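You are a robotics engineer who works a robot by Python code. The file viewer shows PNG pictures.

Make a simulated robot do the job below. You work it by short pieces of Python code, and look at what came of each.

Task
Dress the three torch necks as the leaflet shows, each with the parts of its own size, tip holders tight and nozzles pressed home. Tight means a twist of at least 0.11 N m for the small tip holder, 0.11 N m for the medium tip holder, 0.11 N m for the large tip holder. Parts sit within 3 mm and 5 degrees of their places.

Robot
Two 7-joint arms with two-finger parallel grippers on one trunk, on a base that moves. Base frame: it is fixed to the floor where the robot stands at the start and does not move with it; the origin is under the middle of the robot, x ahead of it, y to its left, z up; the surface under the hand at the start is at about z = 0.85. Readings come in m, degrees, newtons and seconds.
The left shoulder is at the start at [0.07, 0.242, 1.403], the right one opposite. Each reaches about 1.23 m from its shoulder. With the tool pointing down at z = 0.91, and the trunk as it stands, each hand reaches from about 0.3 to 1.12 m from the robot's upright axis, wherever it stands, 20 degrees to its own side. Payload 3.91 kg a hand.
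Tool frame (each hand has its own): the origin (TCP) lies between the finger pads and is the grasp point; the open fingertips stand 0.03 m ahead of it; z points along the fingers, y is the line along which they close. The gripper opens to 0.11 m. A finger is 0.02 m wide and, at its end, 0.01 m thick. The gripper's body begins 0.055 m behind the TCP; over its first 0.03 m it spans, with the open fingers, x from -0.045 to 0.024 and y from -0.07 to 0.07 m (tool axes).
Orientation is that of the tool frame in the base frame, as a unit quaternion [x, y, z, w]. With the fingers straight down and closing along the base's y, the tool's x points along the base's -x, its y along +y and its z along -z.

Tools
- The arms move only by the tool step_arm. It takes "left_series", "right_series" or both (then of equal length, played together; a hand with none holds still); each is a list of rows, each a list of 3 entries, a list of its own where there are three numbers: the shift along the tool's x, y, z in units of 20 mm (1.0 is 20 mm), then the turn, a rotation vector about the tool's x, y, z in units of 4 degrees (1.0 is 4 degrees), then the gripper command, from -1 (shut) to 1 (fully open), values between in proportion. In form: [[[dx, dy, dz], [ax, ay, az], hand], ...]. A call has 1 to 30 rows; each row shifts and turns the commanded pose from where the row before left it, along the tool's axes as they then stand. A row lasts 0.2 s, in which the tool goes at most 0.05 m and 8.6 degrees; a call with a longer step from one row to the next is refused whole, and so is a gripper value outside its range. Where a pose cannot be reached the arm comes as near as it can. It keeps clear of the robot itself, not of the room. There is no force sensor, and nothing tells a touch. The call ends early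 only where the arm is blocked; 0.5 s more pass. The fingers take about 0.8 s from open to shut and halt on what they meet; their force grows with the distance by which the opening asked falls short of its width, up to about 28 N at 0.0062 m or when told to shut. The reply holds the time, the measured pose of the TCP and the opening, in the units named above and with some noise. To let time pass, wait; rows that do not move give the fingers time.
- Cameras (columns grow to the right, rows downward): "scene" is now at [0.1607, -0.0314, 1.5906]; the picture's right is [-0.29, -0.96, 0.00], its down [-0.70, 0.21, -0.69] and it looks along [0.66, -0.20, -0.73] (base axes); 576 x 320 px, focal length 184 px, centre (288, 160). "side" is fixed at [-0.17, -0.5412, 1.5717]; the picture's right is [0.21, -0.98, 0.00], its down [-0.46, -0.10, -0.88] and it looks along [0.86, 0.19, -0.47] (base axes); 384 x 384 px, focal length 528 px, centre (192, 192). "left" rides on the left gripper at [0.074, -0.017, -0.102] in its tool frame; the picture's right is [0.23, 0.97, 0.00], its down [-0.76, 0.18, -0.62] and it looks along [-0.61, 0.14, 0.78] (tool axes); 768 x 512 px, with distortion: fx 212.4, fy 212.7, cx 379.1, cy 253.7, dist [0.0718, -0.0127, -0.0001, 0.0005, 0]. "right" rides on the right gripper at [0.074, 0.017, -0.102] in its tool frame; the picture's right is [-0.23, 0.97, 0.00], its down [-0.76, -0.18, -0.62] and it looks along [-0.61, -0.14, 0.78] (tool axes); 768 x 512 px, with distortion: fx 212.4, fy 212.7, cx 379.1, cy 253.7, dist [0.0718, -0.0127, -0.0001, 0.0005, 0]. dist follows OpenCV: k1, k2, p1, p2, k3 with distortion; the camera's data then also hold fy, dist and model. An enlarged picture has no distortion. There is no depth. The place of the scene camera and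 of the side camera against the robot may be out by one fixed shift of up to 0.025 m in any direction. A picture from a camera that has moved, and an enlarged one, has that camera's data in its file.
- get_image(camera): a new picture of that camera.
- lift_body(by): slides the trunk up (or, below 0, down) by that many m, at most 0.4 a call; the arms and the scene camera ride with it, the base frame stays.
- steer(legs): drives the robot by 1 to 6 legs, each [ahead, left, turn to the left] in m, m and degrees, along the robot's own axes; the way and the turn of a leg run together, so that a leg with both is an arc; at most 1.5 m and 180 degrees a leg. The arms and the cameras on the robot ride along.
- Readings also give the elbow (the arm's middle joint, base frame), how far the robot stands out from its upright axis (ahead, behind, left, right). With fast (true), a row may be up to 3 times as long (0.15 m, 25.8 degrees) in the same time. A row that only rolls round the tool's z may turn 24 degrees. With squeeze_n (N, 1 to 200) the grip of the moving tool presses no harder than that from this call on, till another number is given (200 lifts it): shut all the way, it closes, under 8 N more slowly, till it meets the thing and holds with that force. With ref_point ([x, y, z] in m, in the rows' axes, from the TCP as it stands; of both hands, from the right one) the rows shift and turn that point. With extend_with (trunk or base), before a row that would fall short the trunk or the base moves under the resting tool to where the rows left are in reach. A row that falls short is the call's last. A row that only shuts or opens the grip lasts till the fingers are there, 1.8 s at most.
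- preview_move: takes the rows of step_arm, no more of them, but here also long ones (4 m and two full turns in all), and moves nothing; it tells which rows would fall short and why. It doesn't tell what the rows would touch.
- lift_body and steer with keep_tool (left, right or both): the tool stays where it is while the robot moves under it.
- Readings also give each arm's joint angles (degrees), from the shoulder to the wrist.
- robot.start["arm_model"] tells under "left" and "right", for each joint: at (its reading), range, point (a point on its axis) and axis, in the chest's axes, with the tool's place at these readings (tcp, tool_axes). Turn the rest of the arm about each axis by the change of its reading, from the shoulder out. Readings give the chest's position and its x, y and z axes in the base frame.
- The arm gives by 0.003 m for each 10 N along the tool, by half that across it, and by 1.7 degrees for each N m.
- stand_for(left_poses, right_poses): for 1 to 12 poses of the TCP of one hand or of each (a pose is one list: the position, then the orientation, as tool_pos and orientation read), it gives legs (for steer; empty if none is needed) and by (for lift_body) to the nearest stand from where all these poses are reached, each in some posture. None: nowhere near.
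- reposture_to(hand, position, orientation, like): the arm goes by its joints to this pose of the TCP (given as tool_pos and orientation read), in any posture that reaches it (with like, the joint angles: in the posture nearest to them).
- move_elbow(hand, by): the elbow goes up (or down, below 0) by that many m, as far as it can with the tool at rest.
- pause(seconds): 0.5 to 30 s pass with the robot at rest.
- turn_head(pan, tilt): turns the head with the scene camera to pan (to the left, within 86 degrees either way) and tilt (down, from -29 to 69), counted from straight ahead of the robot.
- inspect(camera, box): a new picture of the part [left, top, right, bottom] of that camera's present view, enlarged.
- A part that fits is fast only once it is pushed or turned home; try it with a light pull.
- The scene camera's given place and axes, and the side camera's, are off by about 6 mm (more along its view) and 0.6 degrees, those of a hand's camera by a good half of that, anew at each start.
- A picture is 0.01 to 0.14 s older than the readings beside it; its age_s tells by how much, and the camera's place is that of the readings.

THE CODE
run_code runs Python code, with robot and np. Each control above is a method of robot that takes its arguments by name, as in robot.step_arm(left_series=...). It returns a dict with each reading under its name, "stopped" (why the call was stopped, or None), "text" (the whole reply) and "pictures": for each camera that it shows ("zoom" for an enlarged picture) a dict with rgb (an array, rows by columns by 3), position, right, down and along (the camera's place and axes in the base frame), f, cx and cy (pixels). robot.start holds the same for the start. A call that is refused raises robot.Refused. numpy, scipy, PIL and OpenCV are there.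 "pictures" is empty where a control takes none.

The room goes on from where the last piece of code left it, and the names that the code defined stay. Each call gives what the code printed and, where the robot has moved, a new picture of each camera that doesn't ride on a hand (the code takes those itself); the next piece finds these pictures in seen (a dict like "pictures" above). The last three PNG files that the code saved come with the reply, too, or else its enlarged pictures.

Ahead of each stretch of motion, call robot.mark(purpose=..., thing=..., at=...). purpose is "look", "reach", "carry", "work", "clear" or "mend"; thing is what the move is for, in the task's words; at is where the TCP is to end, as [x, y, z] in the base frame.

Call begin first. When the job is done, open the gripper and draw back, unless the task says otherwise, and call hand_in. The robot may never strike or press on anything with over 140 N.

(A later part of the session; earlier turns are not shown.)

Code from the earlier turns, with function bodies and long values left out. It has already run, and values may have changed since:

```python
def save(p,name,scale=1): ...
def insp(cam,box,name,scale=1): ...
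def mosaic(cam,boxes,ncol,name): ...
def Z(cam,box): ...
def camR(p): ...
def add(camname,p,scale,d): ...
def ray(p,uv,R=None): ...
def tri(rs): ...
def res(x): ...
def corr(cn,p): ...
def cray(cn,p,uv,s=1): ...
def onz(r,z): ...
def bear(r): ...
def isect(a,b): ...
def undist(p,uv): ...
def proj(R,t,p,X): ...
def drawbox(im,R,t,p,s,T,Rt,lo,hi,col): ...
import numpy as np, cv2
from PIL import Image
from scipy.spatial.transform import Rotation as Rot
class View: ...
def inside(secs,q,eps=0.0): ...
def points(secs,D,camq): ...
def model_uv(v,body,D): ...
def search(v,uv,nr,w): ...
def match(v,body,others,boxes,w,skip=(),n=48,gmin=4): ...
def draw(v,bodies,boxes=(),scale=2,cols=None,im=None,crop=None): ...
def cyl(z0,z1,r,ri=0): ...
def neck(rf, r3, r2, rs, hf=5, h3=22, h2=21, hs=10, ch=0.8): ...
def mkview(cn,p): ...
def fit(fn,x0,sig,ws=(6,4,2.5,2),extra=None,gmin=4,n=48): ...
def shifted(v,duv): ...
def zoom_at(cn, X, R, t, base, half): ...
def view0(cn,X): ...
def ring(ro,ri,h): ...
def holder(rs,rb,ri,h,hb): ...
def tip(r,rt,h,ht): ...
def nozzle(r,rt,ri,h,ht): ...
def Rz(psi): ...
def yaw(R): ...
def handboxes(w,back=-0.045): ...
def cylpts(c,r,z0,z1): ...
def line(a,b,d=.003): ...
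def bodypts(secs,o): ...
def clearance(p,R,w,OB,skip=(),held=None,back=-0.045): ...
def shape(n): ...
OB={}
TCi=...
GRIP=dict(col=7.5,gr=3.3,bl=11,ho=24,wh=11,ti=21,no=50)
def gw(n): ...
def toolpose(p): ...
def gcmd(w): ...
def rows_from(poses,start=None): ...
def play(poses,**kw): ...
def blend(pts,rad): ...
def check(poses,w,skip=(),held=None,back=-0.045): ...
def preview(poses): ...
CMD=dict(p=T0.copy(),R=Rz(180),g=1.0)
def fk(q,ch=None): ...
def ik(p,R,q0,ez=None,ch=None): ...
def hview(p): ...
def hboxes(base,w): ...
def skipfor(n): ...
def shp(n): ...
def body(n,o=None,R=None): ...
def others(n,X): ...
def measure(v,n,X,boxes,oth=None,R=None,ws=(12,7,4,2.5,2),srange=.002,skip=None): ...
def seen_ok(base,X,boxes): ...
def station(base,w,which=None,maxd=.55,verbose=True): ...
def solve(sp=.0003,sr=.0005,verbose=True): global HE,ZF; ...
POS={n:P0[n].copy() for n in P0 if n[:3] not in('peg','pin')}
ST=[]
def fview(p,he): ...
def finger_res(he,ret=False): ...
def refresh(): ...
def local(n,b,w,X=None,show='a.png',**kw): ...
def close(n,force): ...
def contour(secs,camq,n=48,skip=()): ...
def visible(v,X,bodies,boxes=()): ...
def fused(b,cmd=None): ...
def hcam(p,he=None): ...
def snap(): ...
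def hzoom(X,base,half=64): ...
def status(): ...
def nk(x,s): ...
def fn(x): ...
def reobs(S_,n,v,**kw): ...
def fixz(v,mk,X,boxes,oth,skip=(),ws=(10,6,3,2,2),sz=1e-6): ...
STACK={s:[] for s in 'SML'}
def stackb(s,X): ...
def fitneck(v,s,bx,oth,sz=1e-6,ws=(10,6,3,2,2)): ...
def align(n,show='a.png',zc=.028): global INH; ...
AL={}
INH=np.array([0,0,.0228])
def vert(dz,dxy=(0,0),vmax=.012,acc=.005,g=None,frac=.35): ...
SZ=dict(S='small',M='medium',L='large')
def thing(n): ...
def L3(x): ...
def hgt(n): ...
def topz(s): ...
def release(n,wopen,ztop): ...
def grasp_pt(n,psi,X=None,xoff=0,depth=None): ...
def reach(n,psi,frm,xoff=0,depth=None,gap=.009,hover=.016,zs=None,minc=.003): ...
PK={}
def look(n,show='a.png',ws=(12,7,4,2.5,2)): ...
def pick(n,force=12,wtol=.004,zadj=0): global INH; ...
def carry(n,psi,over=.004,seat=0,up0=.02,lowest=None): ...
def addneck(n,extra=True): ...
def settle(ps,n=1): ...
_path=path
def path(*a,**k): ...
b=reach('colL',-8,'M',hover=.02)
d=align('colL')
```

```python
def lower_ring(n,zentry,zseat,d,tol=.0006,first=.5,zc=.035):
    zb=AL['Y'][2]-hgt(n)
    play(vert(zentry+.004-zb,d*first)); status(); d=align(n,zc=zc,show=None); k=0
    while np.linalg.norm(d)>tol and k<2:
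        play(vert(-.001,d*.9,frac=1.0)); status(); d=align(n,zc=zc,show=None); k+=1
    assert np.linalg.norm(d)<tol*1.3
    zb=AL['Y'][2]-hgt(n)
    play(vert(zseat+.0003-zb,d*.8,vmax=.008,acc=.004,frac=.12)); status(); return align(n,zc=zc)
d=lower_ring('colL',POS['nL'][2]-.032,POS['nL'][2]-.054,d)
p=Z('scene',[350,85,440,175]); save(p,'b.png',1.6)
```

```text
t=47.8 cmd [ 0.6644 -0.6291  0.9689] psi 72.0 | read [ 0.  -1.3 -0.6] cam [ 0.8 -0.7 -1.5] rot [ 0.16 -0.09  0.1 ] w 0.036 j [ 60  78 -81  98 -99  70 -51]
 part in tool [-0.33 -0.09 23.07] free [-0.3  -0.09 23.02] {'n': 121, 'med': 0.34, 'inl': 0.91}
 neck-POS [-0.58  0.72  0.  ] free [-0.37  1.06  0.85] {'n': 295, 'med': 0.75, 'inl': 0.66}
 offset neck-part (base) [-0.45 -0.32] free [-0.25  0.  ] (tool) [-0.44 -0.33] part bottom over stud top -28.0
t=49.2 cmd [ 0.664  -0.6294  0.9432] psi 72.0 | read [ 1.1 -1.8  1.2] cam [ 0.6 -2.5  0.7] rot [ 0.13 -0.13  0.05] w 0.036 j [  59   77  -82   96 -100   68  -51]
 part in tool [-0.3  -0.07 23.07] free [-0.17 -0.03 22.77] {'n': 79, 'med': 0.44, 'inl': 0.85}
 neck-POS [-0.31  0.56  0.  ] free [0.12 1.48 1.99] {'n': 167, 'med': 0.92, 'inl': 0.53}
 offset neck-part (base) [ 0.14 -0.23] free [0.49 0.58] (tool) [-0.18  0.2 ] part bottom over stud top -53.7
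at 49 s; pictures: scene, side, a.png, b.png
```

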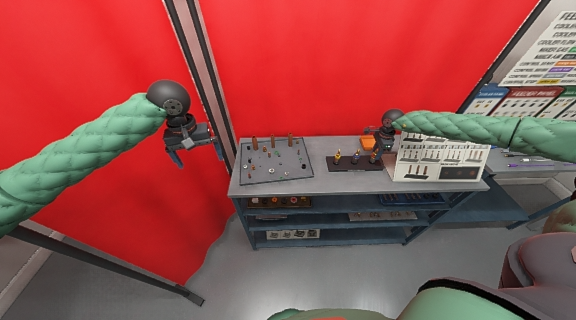

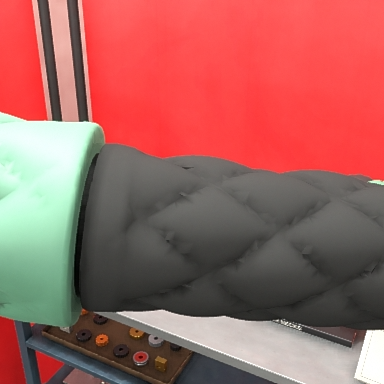

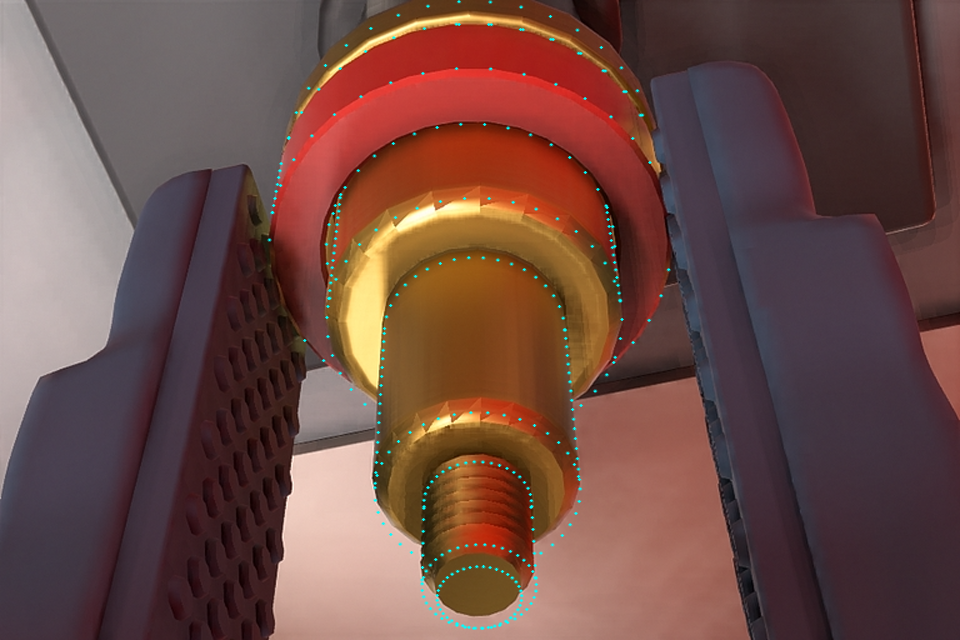

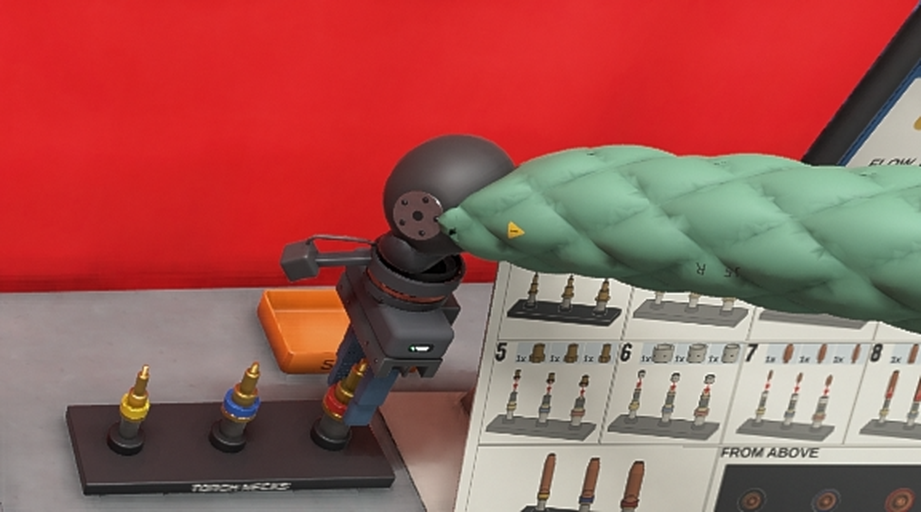

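```python
b=AL['b']; bx=hboxes(b,.036); T,R=AL['T'],AL['R']; vn=hzoom(POS['nL']-[0,0,.038],b,72); cb=[body('colL',AL['Y'])]
best=[]
for dx,dz in [(0,0),(.001,0),(.002,0),(0,-.002),(.001,-.001),(.002,.001)]:
    X=POS['nL']+R[:,0]*dx+[-.0003,0,dz]
    N,info=fixz(vn,lambda o:body('nL',o),X,bx,cb,ws=(8,5,3,2,2),sz=.002); print(dx,dz,np.round((N-POS['nL'])*1e3,2),info); best.append((info['inl']*info['n'],N))
N=max(best,key=lambda a:a[0])[1]
print('offset tool',((N-AL['Yf'])@R)*1e3,'gap',(AL['Yf'][2]-hgt('colL')-(N[2]-.054))*1e3)
Image.fromarray(draw(vn,[body('nL',N)]+cb,bx,scale=1.6)).save('a.png')
```

```text
0 0 [0.05 1.37 1.87] {'n': 187, 'med': 0.61, 'inl': 0.66}
0.001 0 [ 0.05  1.32 -0.37] {'n': 298, 'med': 0.57, 'inl': 0.77}
0.002 0 [ 0.06  1.32 -0.37] {'n': 298, 'med': 0.57, 'inl': 0.77}
0 -0.002 [ 0.05  1.32 -0.38] {'n': 298, 'med': 0.56, 'inl': 0.77}
0.001 -0.001 [ 0.05  1.32 -0.37] {'n': 298, 'med': 0.56, 'inl': 0.77}
0.002 0.001 [ 0.06  1.33 -0.36] {'n': 298, 'med': 0.57, 'inl': 0.77}
offset tool [  0.6577   0.3394 -43.9898] gap 0.9728113914613257
at 49 s; pictures: a.png
```

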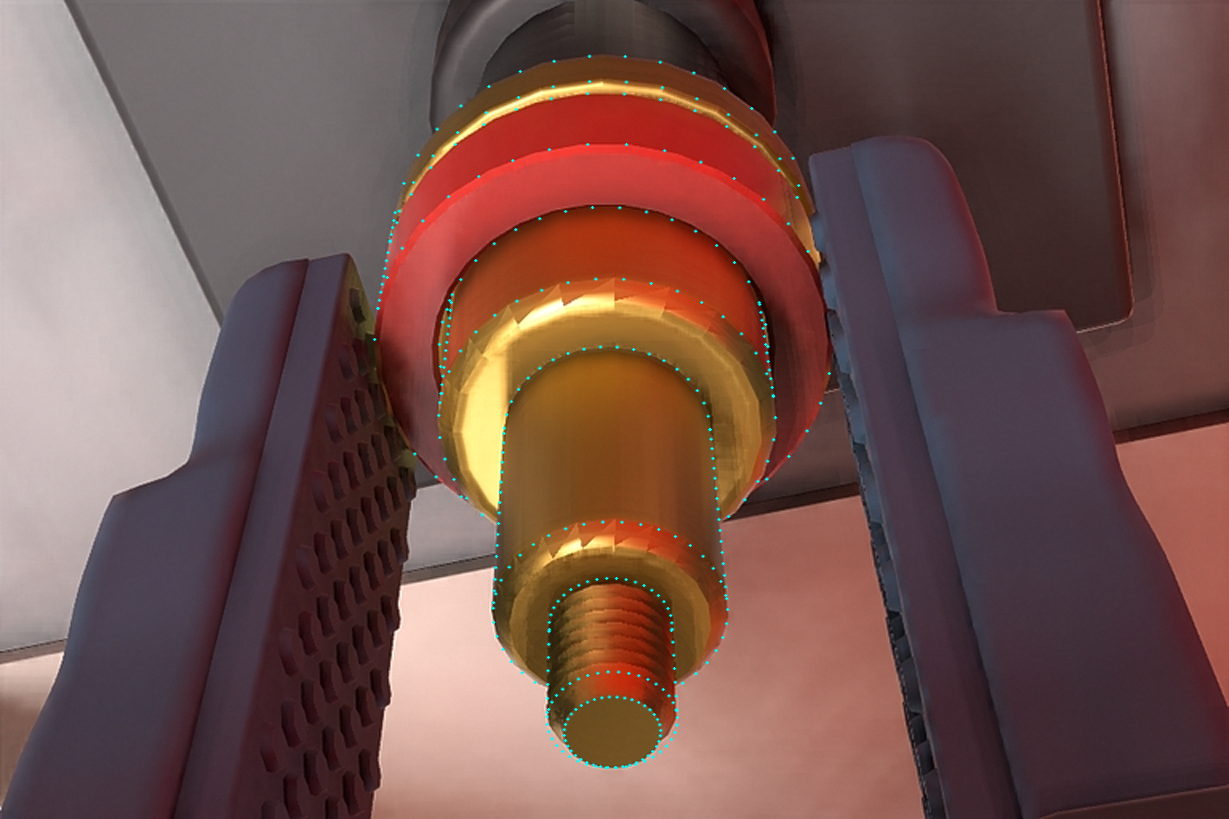

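```python
NOFF=dict(S=np.array([.00025,-.0001,0]),M=np.array([.00035,.00014,0]),L=np.array([-.0003,.001,0]))
def fitneck(v,s,bx,oth,sz=1e-6,ws=(7,4,2.5,2),X0=None):
    res=[]; hd=v.t-POS['n'+s]; hd[2]=0; hd/=np.linalg.norm(hd)
    for dx in ((0,.0012,-.0012) if X0 is None else (0,)):
        X=POS['n'+s]+NOFF[s]+hd*dx if X0 is None else X0
        fn=lambda x:[(v,body('n'+s,X+x),stackb(s,X+x)+oth,bx,())]
        x,info=fit(fn,[0,0,0],[.003,.003,sz],ws=ws); res.append((info['n']*info['inl'],X+x,info))
    return max(res,key=lambda a:a[0])[1:]
def align(n,show='a.png',zc=.028):
    s=n[-1]; b=snap(); T,R=toolpose(b); w=CMD['r']['right_gripper_width']; bx=hboxes(b,w)
    X=T+R@INH; hh=-shp(n)[0][0]*1e-3
    v=hzoom(X-[0,0,hh/2],b); nb=[body('n'+s)]+stackb(s,POS['n'+s])
    Y,i1=fixz(v,lambda o:body(n,o),X,bx,nb,skipfor(n),ws=(7,4,2,2)); Yf,_=fixz(v,lambda o:body(n,o),Y,bx,nb,skipfor(n),ws=(2,2),sz=.002)
    vn=hzoom(POS['n'+s]-[0,0,zc],b,68)
    N,i2=fitneck(vn,s,bx,[body(n,Y)]); Nf,i3=fitneck(vn,s,bx,[body(n,Y)],sz=.002,ws=(3,2,2),X0=N)
    f=lambda a:np.round(a*1e3,2)
    print(' part in tool',f((Y-T)@R),'free',f((Yf-T)@R),i1,'\n neck-POS',f(N-POS['n'+s]),'free',f(Nf-POS['n'+s]),i2)
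    print(' OFFSET',f((N-Y)[:2]),'neckfree',f((Nf-Y)[:2]),'(tool)',f((np.r_[(N-Y)[:2],0]@R)[:2]),'bottom over stud top %.1f'%((Y[2]-hh-N[2])*1e3))
    if show: Image.fromarray(draw(vn,[body(n,Y),body('n'+s,N)]+stackb(s,N),bx,scale=1.25)).save(show)
    AL.update(Y=Y,N=N,Yf=Yf,Nf=Nf,b=b,v=v,vn=vn,T=T,R=R,i1=i1,i2=i2)
    return (.6*N+.4*Nf-Y)[:2]
def carry(n,psi,over=.004,seat=0,up0=.02,lowest=None):
    s=n[-1]; R=Rz(psi); hh=hgt(n) if lowest is None else lowest; tgt=np.r_[(POS['n'+s]+NOFF[s])[:2],topz(s)+over+hh]-R@INH
    held=(max(max(a[2],a[3]) for a in shp(n))*1e-3+abs(INH[0]),INH[2]+hh); w=gw(n)
    for z in tgt[2]+np.arange(.014,.08,.008):
        ps=path(tgt,psi,zs=z,up0=up0,up1=.004)
        k=[i for i,q in enumerate(ps) if q[0][2]>=CMD['p'][2]+up0-1e-4][0]
        sv=dict(CMD); CMD['p'],CMD['R']=ps[k][:2]
        c=check(ps[k+1:],w,skip=['n'+s]+STACK[s],held=held,back=-.045); c2=check(ps[k+1:],w,held=held); CMD.update(sv)
        if c[0]>.010 and c2[0]>over*.7: break
    pv=preview(ps); print('carry',n,'rows',len(ps),'zs %.3f'%z,c,c2,pv); assert c[0]>.004 and c2[0]>over*.6 and 'every row' in pv
    robot.mark(purpose='carry',thing=thing(n)+' onto the '+SZ[s]+' neck',at=L3(tgt+[0,0,seat-topz(s)-over if seat else 0]))
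    play(ps); status()
release('colL',gw('colL')+.008,POS['nL'][2]-.054+.0005+.00905)
GRIP['gr']=3.6
b=reach('grS',160,'L',hover=.022,gap=.010)
S=station(b,CMD['r']['right_gripper_width'],maxd=.35); E=solve(sp=.0005,sr=.001); refresh()
```

```text
reach grS rows 18 zs 1.014 clear (np.float64(0.0163), 'wall', 2, 13) (np.float64(0.0034), 'colL', 0, 0) at grasp (np.float64(0.0131), 'pinS', 2) every row is in reach
t=53.8 cmd [ 0.8027 -0.2815  0.9103] psi 160.0 | read [-0.6 -1.  -0.4] cam [-0.  -0.1 -0.9] rot [-0.2   0.02 -0.27] w 0.0255 j [  66   46  -87   91 -108   76 -113]
  grS seen-POS [ 0.42  0.32 -0.  ] free [ 0.59  0.21 -0.42] in tool [-0.24  0.62 52.  ] {'n': 149, 'med': 0.27, 'inl': 0.88}
  blL [0.3 0.4 0.3] {'n': 162, 'med': 0.26, 'inl': 0.98, 'dr': np.float64(-0.4)} 
  grL [0.1 0.4 0.3] {'n': 144, 'med': 0.47, 'inl': 0.77, 'dr': np.float64(-0.0)} 
  grS [ 0.6  0.2 -0.4] {'n': 149, 'med': 0.25, 'inl': 0.87, 'dr': np.float64(0.5)} 
  tiL [-0.7 -0.6  1.2] {'n': 83, 'med': 0.26, 'inl': 0.78, 'dr': np.float64(-1.4)} 
HE [-1.18 -0.58  0.43  1.11  3.93  1.24] +- [0.17 0.33 0.45 1.17 1.05 0.82] ZF 0.8543 +- 0.0005 [0.0001 0.0001] rms 0.30 last e [-0.16 -0.33 -0.15 -0.15  0.13 -0.38]
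at 54 s; pictures: scene, side, a.png
```

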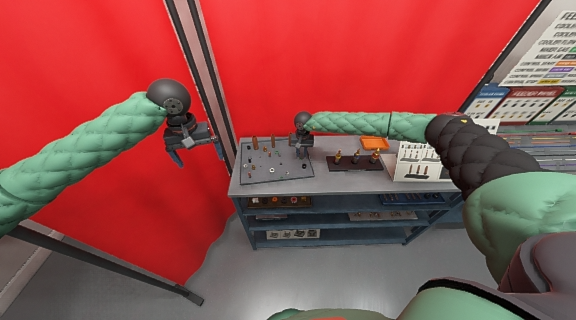

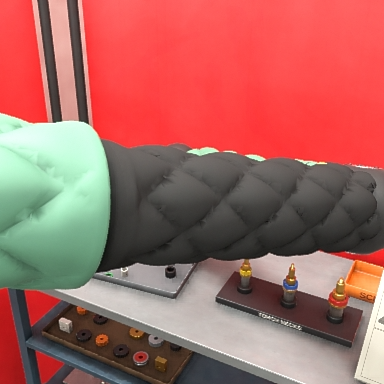

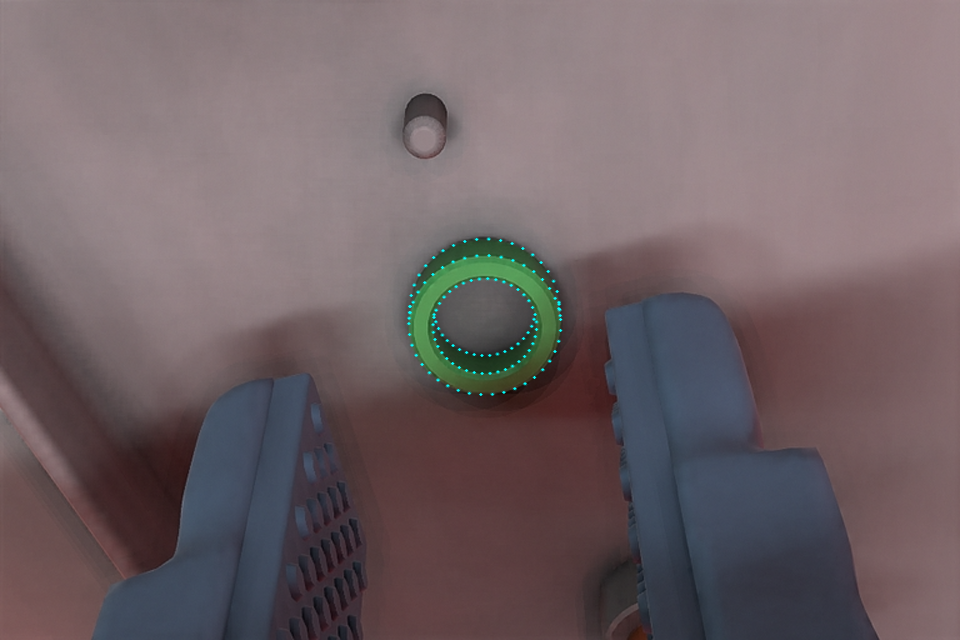

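```python
pick('grS',force=10); print(INH,PK['inh_free'])
b=snap(); T,R=toolpose(b); v=hzoom(T+R@INH,b,50); Y,info=fixz(v,lambda o:body('grS',o),T+R@INH,hboxes(b,CMD['r']['right_gripper_width']),[],ws=(5,3,2)); print((Y-T)@R*1e3,info)
assert info['inl']>.7
carry('grS',150,over=.003,seat=POS['nS'][2]-.032); d=align('grS')
```

```text
t=54.9 cmd [ 0.8031 -0.2812  0.8847] psi 160.0 | read [-0.9 -1.2 -0.4] cam [ 0.4 -0.5 -1.3] rot [-0.26  0.03 -0.38] w 0.0255 j [  64   45  -88   89 -109   74 -114]
  grS seen-POS [-0.04 -0.04 -0.  ] free [-0.03 -0.04 -0.01] in tool [ 0.05  0.07 26.4 ] {'n': 141, 'med': 0.28, 'inl': 0.95}
closed: w 0.0144 expected 0.0159 t 56.6
[0.0001 0.     0.0264] [0.     0.0001 0.0264]
[ 0.0237 -0.2362 26.3999] {'n': 94, 'med': 0.51, 'inl': 0.71}
carry grS rows 11 zs 1.012 (np.float64(0.0284), 'tiS', 0, 0) (np.float64(0.003), 'nS', 7, 7) every row is in reach
t=59.7 cmd [ 0.7141 -0.4469  0.9983] psi 150.0 | read [ 0.6 -0.5 -0.8] cam [ 0.1 -0.1 -1.6] rot [0.07 0.07 0.18] w 0.0144 j [  67   66  -84  104 -103   78 -111]
 part in tool [-0.11 -0.13 26.4 ] free [-0.39 -0.19 26.92] {'n': 106, 'med': 0.57, 'inl': 0.75} 
 neck-POS [ 0.33 -0.14  0.  ] free [0.09 0.08 0.82] {'n': 285, 'med': 0.56, 'inl': 0.76}
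 OFFSET [0.04 0.13] neckfree [-0.21  0.35] (tool) [0.03 0.13] bottom over stud top 3.0
at 60 s; pictures: scene, side, a.png
```

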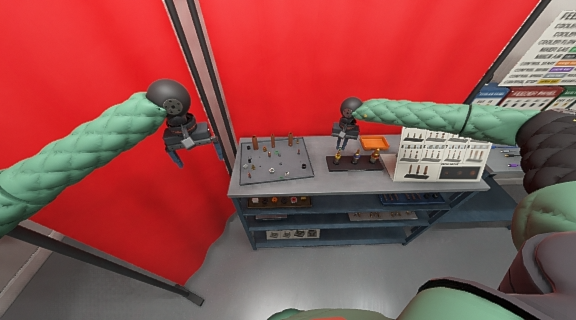

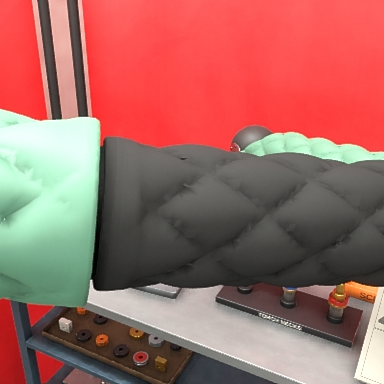

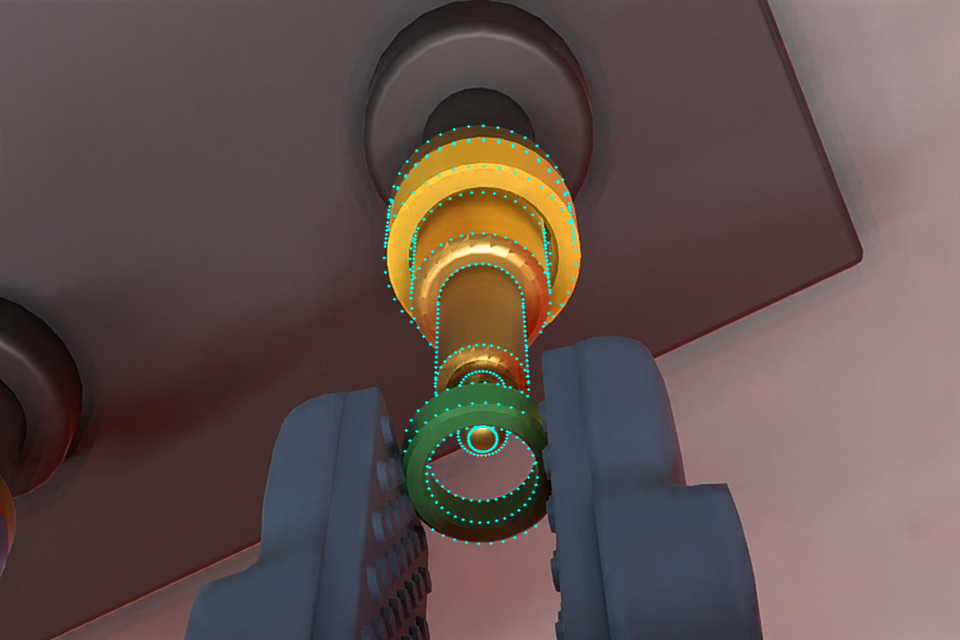

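```python
def tiltfit(n,show=None,half=45,sz=.0003):
    b=AL['b']; R=AL['R']; bx=hboxes(b,CMD['r']['right_gripper_width']); s=n[-1]; nb=[body('n'+s,AL['N'])]+stackb(s,AL['N']); X=AL['Y']
    v=hzoom(X-[0,0,hgt(n)/2],b,half)
    mk=lambda x:body(n,X+x[:3],Rot.from_rotvec(R[:,0]*x[3]+R[:,1]*x[4]).as_matrix())
    x,info=fit(lambda x:[(v,mk(x),nb,bx,skipfor(n))],[0]*5,[.002,.002,sz,.1,.1],ws=(8,5,3,2,2))
    bot=mk(x)[1]+mk(x)[2]@[0,0,-hgt(n)]
    print(' tilt about tool x,y',np.round(np.degrees(x[3:]),1),'top shift',np.round(x[:3]@R*1e3,2),'bottom shift',np.round((bot-X+[0,0,hgt(n)])@R*1e3,2),info)
    if show: Image.fromarray(draw(v,[mk(x)],bx,scale=1.25)).save(show)
    return x
x=tiltfit('grS','a.png',36)
```

```text
tilt about tool x,y [1.7 0.9] top shift [ 0.01  0.05 -0.05] bottom shift [ 0.08 -0.07 -0.05] {'n': 101, 'med': 0.44, 'inl': 0.85}
at 60 s; pictures: a.png
```

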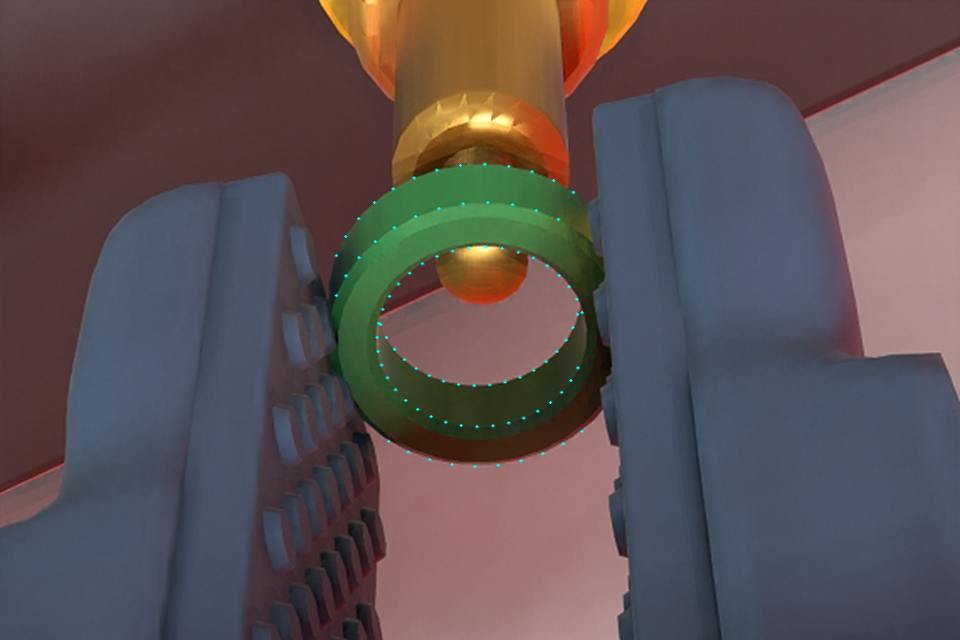

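```python
def lower_ring(n,zentry,zseat,d,tol=.0005,first=.6,zc=.028,stop=.003,extra=.0004):
    zb=AL['Y'][2]-hgt(n)
    if zb-(zentry+stop)>.002 or np.linalg.norm(d)>tol:
        play(vert(min(zentry+stop-zb,-.001),d*first,frac=.6)); status(); d=align(n,zc=zc,show=None)
    k=0
    while np.linalg.norm(d)>tol and k<2:
        play(vert(-.0006,d*.9,frac=1.0)); status(); d=align(n,zc=zc,show=None); k+=1
    assert np.linalg.norm(d)<tol*1.3
    zb=AL['Y'][2]-hgt(n)
    play(vert(zseat+extra-zb,d*.8,vmax=.007,acc=.003,frac=.1)); status(); return align(n,zc=zc)
d=lower_ring('grS',POS['nS'][2]-.010,POS['nS'][2]-.032,d,extra=.0006)
```

```text
t=60.7 cmd [ 0.7141 -0.4468  0.9883] psi 150.0 | read [-0.1 -0.6 -0.3] cam [-1.1  0.7 -0.3] rot [0.12 0.1  0.09] w 0.0144 j [  66   66  -84  104 -104   77 -111]
 part in tool [-0.12 -0.15 26.4 ] free [-0.41 -0.2  26.95] {'n': 104, 'med': 0.56, 'inl': 0.68} 
 neck-POS [0.59 0.19 0.  ] free [0.19 0.57 1.21] {'n': 245, 'med': 0.59, 'inl': 0.68}
 OFFSET [0.35 0.32] neckfree [-0.05  0.69] (tool) [-0.14  0.45] bottom over stud top -7.0
t=61.2 cmd [ 0.7142 -0.4464  0.9877] psi 150.0 | read [ 0.5 -0.2 -1. ] cam [ 1.7  0.  -1.9] rot [0.1  0.04 0.2 ] w 0.0144 j [  66   66  -84  104 -104   77 -111]
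 part in tool [-0.12 -0.15 26.4 ] free [-0.36 -0.2  26.84] {'n': 101, 'med': 0.53, 'inl': 0.69} 
 neck-POS [ 0.03 -0.37  0.  ] free [-0.47  0.1   1.57] {'n': 264, 'med': 0.63, 'inl': 0.67}
 OFFSET [-0.41 -0.65] neckfree [-0.91 -0.19] (tool) [ 0.03 -0.77] bottom over stud top -7.6
t=61.7 cmd [ 0.7137 -0.4468  0.9871] psi 150.0 | read [-0.3 -0.5 -0.2] cam [ 0.5  0.3 -0.4] rot [0.08 0.08 0.1 ] w 0.0144 j [  66   66  -84  104 -104   77 -111]
 part in tool [-0.13 -0.14 26.4 ] free [-0.37 -0.2  26.84] {'n': 98, 'med': 0.58, 'inl': 0.71} 
 neck-POS [ 0.11 -0.03  0.  ] free [-0.21  0.29  1.02] {'n': 259, 'med': 0.57, 'inl': 0.76}
 OFFSET [0.23 0.11] neckfree [-0.09  0.43] (tool) [-0.14  0.21] bottom over stud top -8.2
t=63.4 cmd [ 0.7138 -0.4466  0.9639] psi 150.0 | read [ 1.  -0.3 -0.8] cam [ 0.  -0.5 -0. ] rot [0.03 0.03 0.06] w 0.0144 j [  66   65  -86  103 -104   75 -111]
 part in tool [-0.18 -0.13 26.4 ] free [-0.01 -0.07 26.05] {'n': 58, 'med': 0.57, 'inl': 0.74} 
 neck-POS [ 0.04 -0.23  0.  ] free [-0.17 -0.04  0.51] {'n': 239, 'med': 0.63, 'inl': 0.72}
 OFFSET [ 0.   -0.24] neckfree [-0.21 -0.06] (tool) [-0.12 -0.21] bottom over stud top -31.4
at 63 s; pictures: scene, side, a.png
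```

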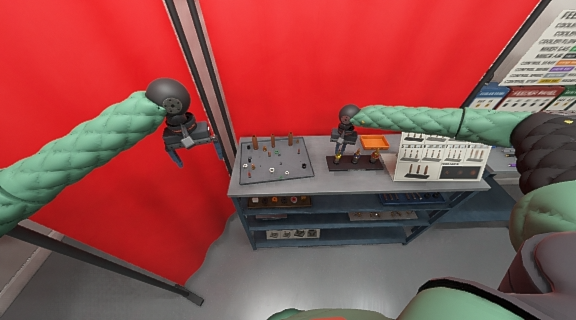

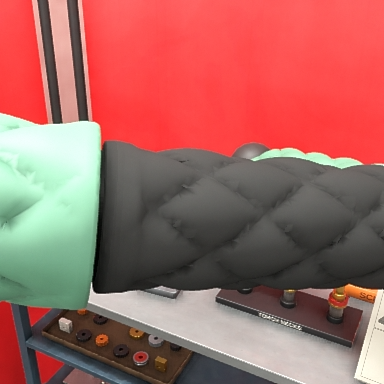

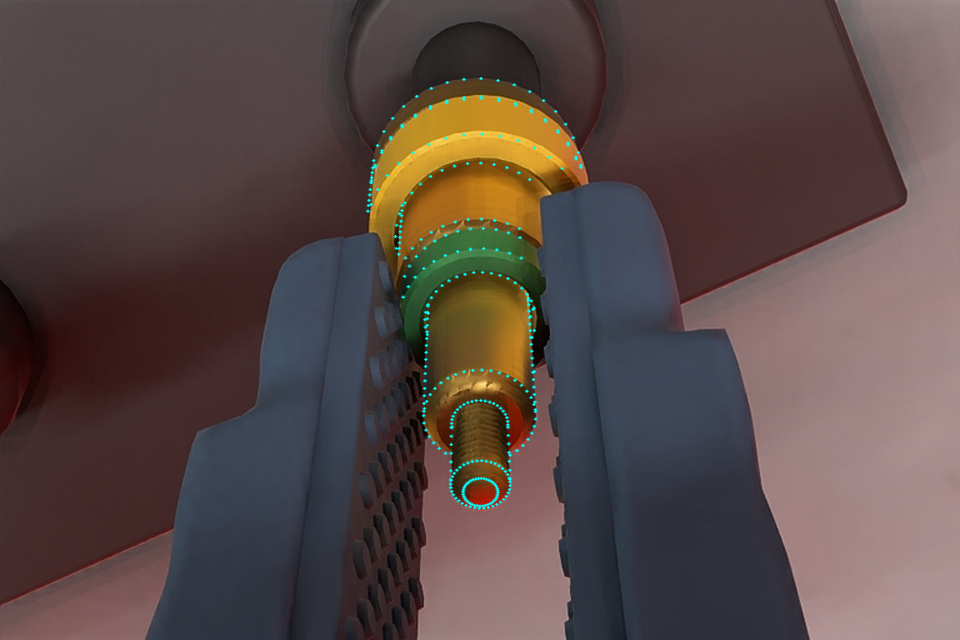

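```python
release('grS',gw('grS')+.010,POS['nS'][2]-.032+.0005+.00405)
b=reach('grM',171.6,'S',hover=.024,gap=.009,xoff=.004)
S=station(b,CMD['r']['right_gripper_width'],maxd=.3,verbose=False); E=solve(sp=.0005,sr=.001); refresh()
v=PK['v']; im=draw(v,[body('grM',PK['Y'])],scale=1.25)
for q in v.proj(OB['wall'])*1.25:
    if np.abs(q).max()<2000: cv2.circle(im,tuple(np.round(q).astype(int)),2,(255,255,0),-1)
Image.fromarray(im).save('a.png')
```

```text
reach grM rows 14 zs 1.014 clear (np.float64(0.012), 'whS', 2, 9) (np.float64(0.0049), 'grS', 2, 0) at grasp (np.float64(0.0001), 'whS', 2) every row is in reach
t=67.8 cmd [ 0.7098 -0.1466  0.9122] psi 171.6 | read [ 1.7 -1.4 -0.2] cam [ 1.6  0.6 -0.5] rot [-0.2   0.   -0.39] w 0.0285 j [  65   41  -90  104 -113   79 -107]
  grM seen-POS [-0.81  0.75  0.  ] free [-0.84  0.76  0.05] in tool [ 4.95  0.78 54.  ] {'n': 140, 'med': 0.31, 'inl': 0.9}
HE [-1.2  -0.54  0.43  1.32  4.03  1.04] +- [0.17 0.33 0.45 1.15 1.   0.8 ] ZF 0.8542 +- 0.0005 [0.0001 0.0002] rms 0.32 last e [ 0.63 -0.5  -0.03 -0.73 -0.26  0.31]
at 68 s; pictures: scene, side, a.png
```

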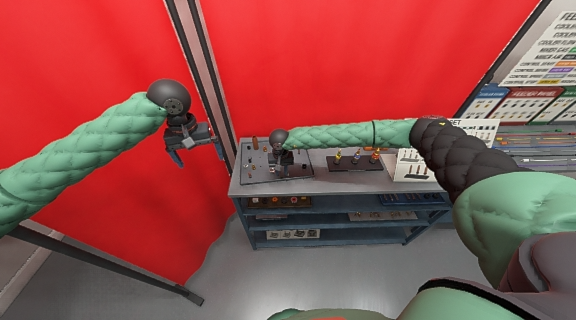

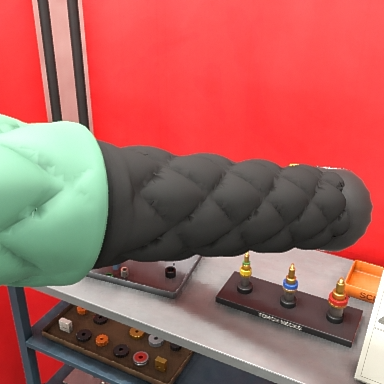

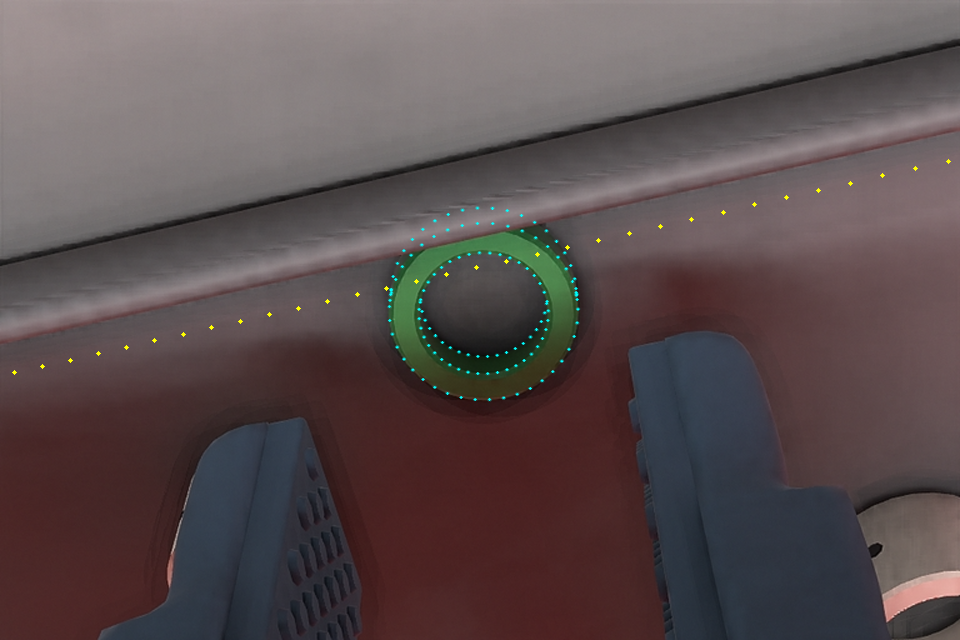

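```python
v=PK['v']; A=onz(v.ray(np.array([100,321])/1.25),.8655); B=onz(v.ray(np.array([900,142])/1.25),.8655); u=(B-A)/np.linalg.norm(B-A)
nrm=np.array([u[1],-u[0],0]); print(A,B,'wall azimuth',np.degrees(np.arctan2(u[1],u[0])),'ring centre to wall',(PK['Y']-A)@nrm)
dY=PK['Y']-POS['grM']; dY[2]=0
OB['wall']=np.vstack([line(A-dY-u*.16,A-dY+u*.23,.002)]+[line(TCi[i],TCi[(i+1)%4])+[0,.0018,.0006] for i in (1,2,3)])
for psi in (168,171.6,175):
  for xo in (-.001,0,.001,.002):
    print(psi,xo,[clearance(grasp_pt('grM',psi,None,xo),Rz(psi),gw('grM')+g,OB,skip=('grM',))[:2] for g in (.005,.006)])
```

```text
[ 0.6886 -0.1795  0.8655] [ 0.7004 -0.1022  0.8655] wall azimuth 81.31776086963774 ring centre to wall 0.011090671942715616
168 -0.001 [(np.float64(0.0), 'wall'), (np.float64(0.0), 'wall')]
168 0 [(np.float64(0.0), 'wall'), (np.float64(0.0), 'wall')]
168 0.001 [(np.float64(0.0003), 'wall'), (np.float64(0.0003), 'wall')]
168 0.002 [(np.float64(0.0013), 'wall'), (np.float64(0.0013), 'wall')]
171.6 -0.001 [(np.float64(0.0), 'wall'), (np.float64(0.0), 'wall')]
171.6 0 [(np.float64(0.0005), 'wall'), (np.float64(0.0005), 'wall')]
171.6 0.001 [(np.float64(0.0015), 'wall'), (np.float64(0.0015), 'wall')]
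171.6 0.002 [(np.float64(0.0021), 'whS'), (np.float64(0.0017), 'whS')]
175 -0.001 [(np.float64(0.0), 'wall'), (np.float64(0.0), 'wall')]
175 0 [(np.float64(0.0), 'wall'), (np.float64(0.0), 'wall')]
175 0.001 [(np.float64(0.0002), 'wall'), (np.float64(0.0002), 'wall')]
175 0.002 [(np.float64(0.0012), 'wall'), (np.float64(0.0012), 'wall')]
at 68 s; pictures: none, as the robot has not moved
```

```python
PK['xoff']=.002
gp=grasp_pt('grM',171.6,PK['Y']-[-.0003,.0003,0],.002)+Rz(171.6)[:,1]*.0004
play(vert(-.009,(gp-CMD['p'])[:2],vmax=.004,acc=.004,g=gcmd(gw('grM')+.005),frac=.8)); b=look('grM',show=None)
print('w',CMD['r']['right_gripper_width']); assert abs(CMD['r']['right_gripper_width']-gw('grM')-.005)<.001
PK['Y']=PK['Y']+Rz(171.6)[:,1]*.0004
pick('grM',force=10); print(INH,PK['inh_free'])
b=snap(); T,R=toolpose(b); v=hzoom(T+R@INH,b,64); Y,info=fixz(v,lambda o:body('grM',o),T+R@INH,hboxes(b,CMD['r']['right_gripper_width']),[],ws=(5,3,2)); print((Y-T)@R*1e3,info)
Image.fromarray(draw(v,[body('grM',Y)],scale=1.25)).save('a.png')
```

```text
t=69.0 cmd [ 0.7074 -0.1455  0.9032] psi 171.6 | read [-0.3 -1.4 -0.4] cam [ 0.5 -1.  -0.2] rot [-0.21  0.08  0.12] w 0.024 j [  65   41  -90  103 -113   78 -107]
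  grM seen-POS [ 0.09 -0.15  0.  ] free [-0.11 -0.08  0.39] in tool [ 1.41 -0.62 45.06] {'n': 131, 'med': 0.29, 'inl': 0.9}
w 0.024
t=70.1 cmd [ 0.7079 -0.1459  0.8846] psi 171.6 | read [ 0.1 -0.2 -0.5] cam [0.5 0.1 0.5] rot [-0.29  0.05  0.12] w 0.024 j [  64   40  -91  102 -114   77 -108]
  grM seen-POS [-0.51 -0.68 -0.  ] free [-0.62 -0.97 -0.2 ] in tool [ 2.4  -0.61 26.4 ] {'n': 106, 'med': 1.02, 'inl': 0.48}
Traceback (most recent call last):
  File "code47", line 7, in <module>
    pick('grM',force=10); print(INH,PK['inh_free'])
    ~~~~^^^^^^^^^^^^^^^^
  File "code34", line 7, in pick
    old=POS[n].copy(); POS[n]=PK['Y'].copy(); look(n,show=None,ws=(6,3,2,2)); assert PK['ok']
                                                                                     ~~^^^^^^
AssertionError
at 70 s; pictures: scene, side, 351_zoom.png, 354_zoom.png
```

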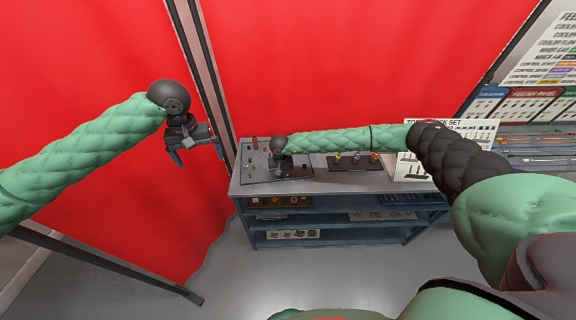

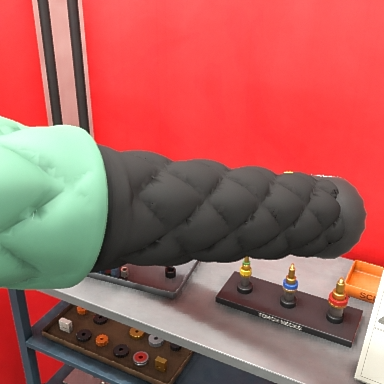

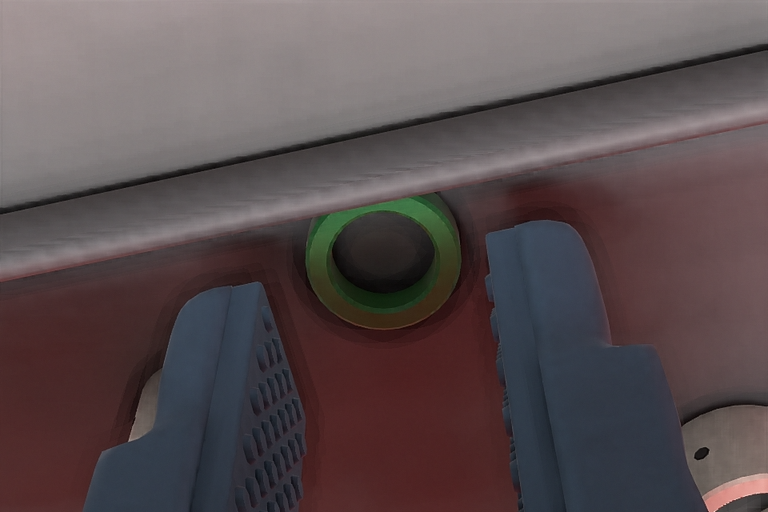

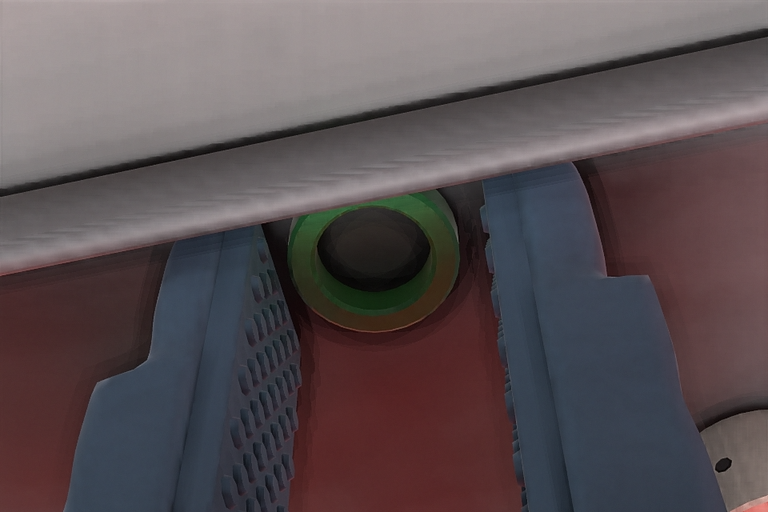

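```python
INH=np.array([.002,0,.0264])
r=close('grM',10); assert .017<r['right_gripper_width']<.0205
carry('grM',110,over=.003,seat=POS['nM'][2]-.032,up0=.024); d=align('grM'); x=tiltfit('grM','b.png',40)
```

```text
closed: w 0.0192 expected 0.0195 t 71.1
carry grM rows 16 zs 1.012 (np.float64(0.0174), 'nS', 0, 8) (np.float64(0.003), 'nM', 7, 12) every row is in reach
t=75.4 cmd [ 0.69   -0.5403  0.9982] psi 110.0 | read [ 1.3  0.  -0.6] cam [ 1.2 -0.2 -0.7] rot [-0.22  0.23 -0.13] w 0.0191 j [  63   73  -81  102 -102   76  -80]
 part in tool [ 2.86 -0.03 26.4 ] free [ 2.81 -0.04 26.49] {'n': 126, 'med': 0.24, 'inl': 0.94} 
 neck-POS [-0.56 -0.66  0.  ] free [-0.57 -0.56  0.22] {'n': 296, 'med': 0.44, 'inl': 0.83}
 OFFSET [-0.49 -1.5 ] neckfree [-0.5 -1.4] (tool) [-1.24 -0.97] bottom over stud top 3.0
 tilt about tool x,y [ 0.  -0.2] top shift [-0.06 -0.02  0.14] bottom shift [-0.07 -0.02  0.14] {'n': 127, 'med': 0.33, 'inl': 0.97}
at 75 s; pictures: scene, side, a.png, b.png
```

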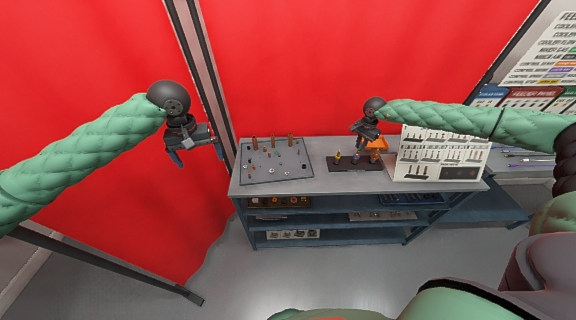

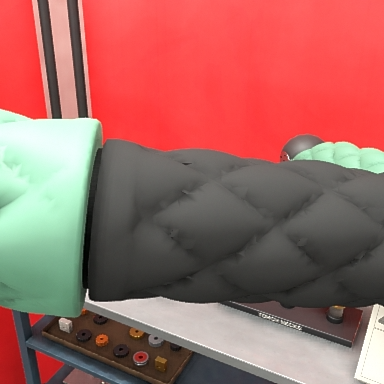

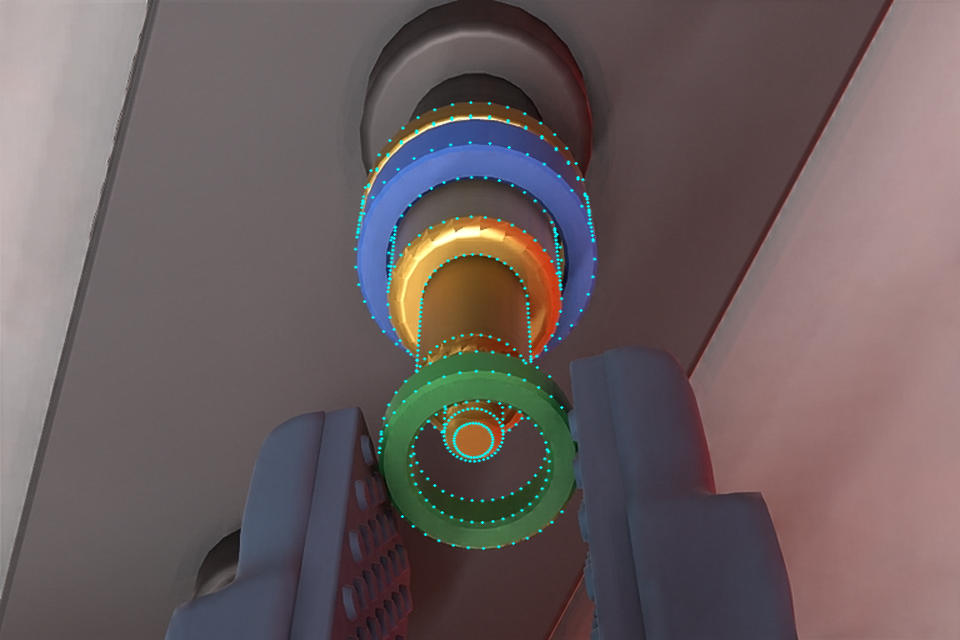

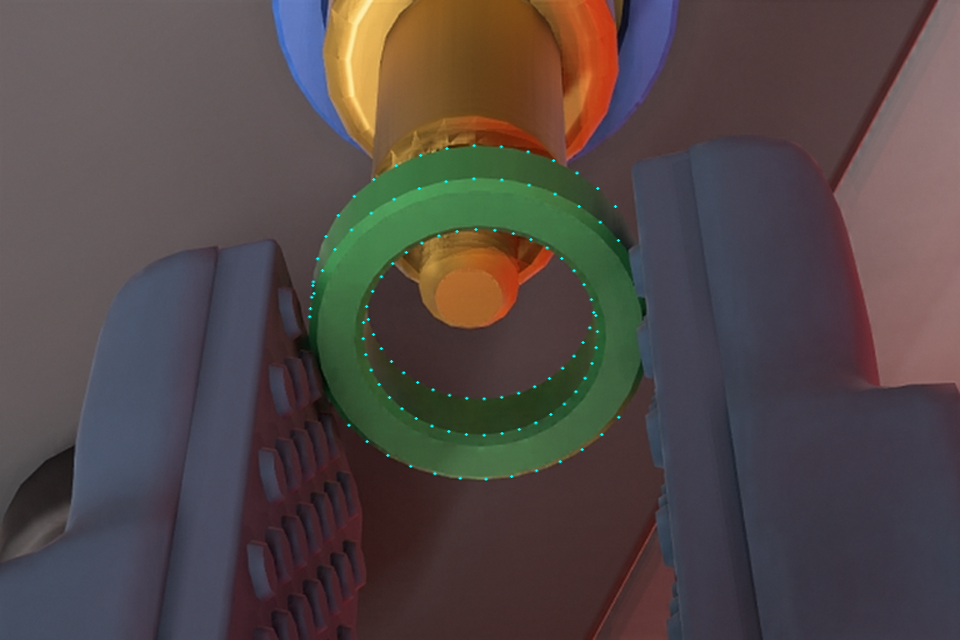

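```python
INH=(AL['Y']-AL['T'])@AL['R']
d=lower_ring('grM',POS['nM'][2]-.010,POS['nM'][2]-.032,d,tol=.0007,first=.8,extra=.0006)
```

```text
t=76.3 cmd [ 0.6896 -0.5415  0.9882] psi 110.0 | read [ 1.5 -1.1 -0.5] cam [ 0.6 -0.3 -0.3] rot [-0.19  0.23 -0.14] w 0.0191 j [  63   73  -81  102 -102   75  -80]
 part in tool [ 2.86 -0.03 26.4 ] free [ 2.73 -0.07 26.64] {'n': 127, 'med': 0.25, 'inl': 0.97} 
 neck-POS [-0.5  -0.13  0.  ] free [-0.53  0.1   0.54] {'n': 295, 'med': 0.49, 'inl': 0.76}
 OFFSET [-0.03  0.19] neckfree [-0.06  0.42] (tool) [0.19 0.03] bottom over stud top -7.0
t=77.7 cmd [ 0.6896 -0.5413  0.9638] psi 110.0 | read [ 1.1 -0.4 -0.2] cam [ 1.  -0.3  0.9] rot [-0.25  0.23 -0.2 ] w 0.0193 j [  61   72  -81  101 -103   73  -80]
 part in tool [ 2.82 -0.07 26.4 ] free [ 2.72 -0.09 26.62] {'n': 73, 'med': 0.31, 'inl': 0.81} 
 neck-POS [-0.33 -0.1  -0.  ] free [-0.4  -1.04 -1.67] {'n': 172, 'med': 0.87, 'inl': 0.56}
 OFFSET [0.2  0.07] neckfree [ 0.12 -0.87] (tool) [-0.    0.21] bottom over stud top -31.4
at 78 s; pictures: scene, side, a.png
```

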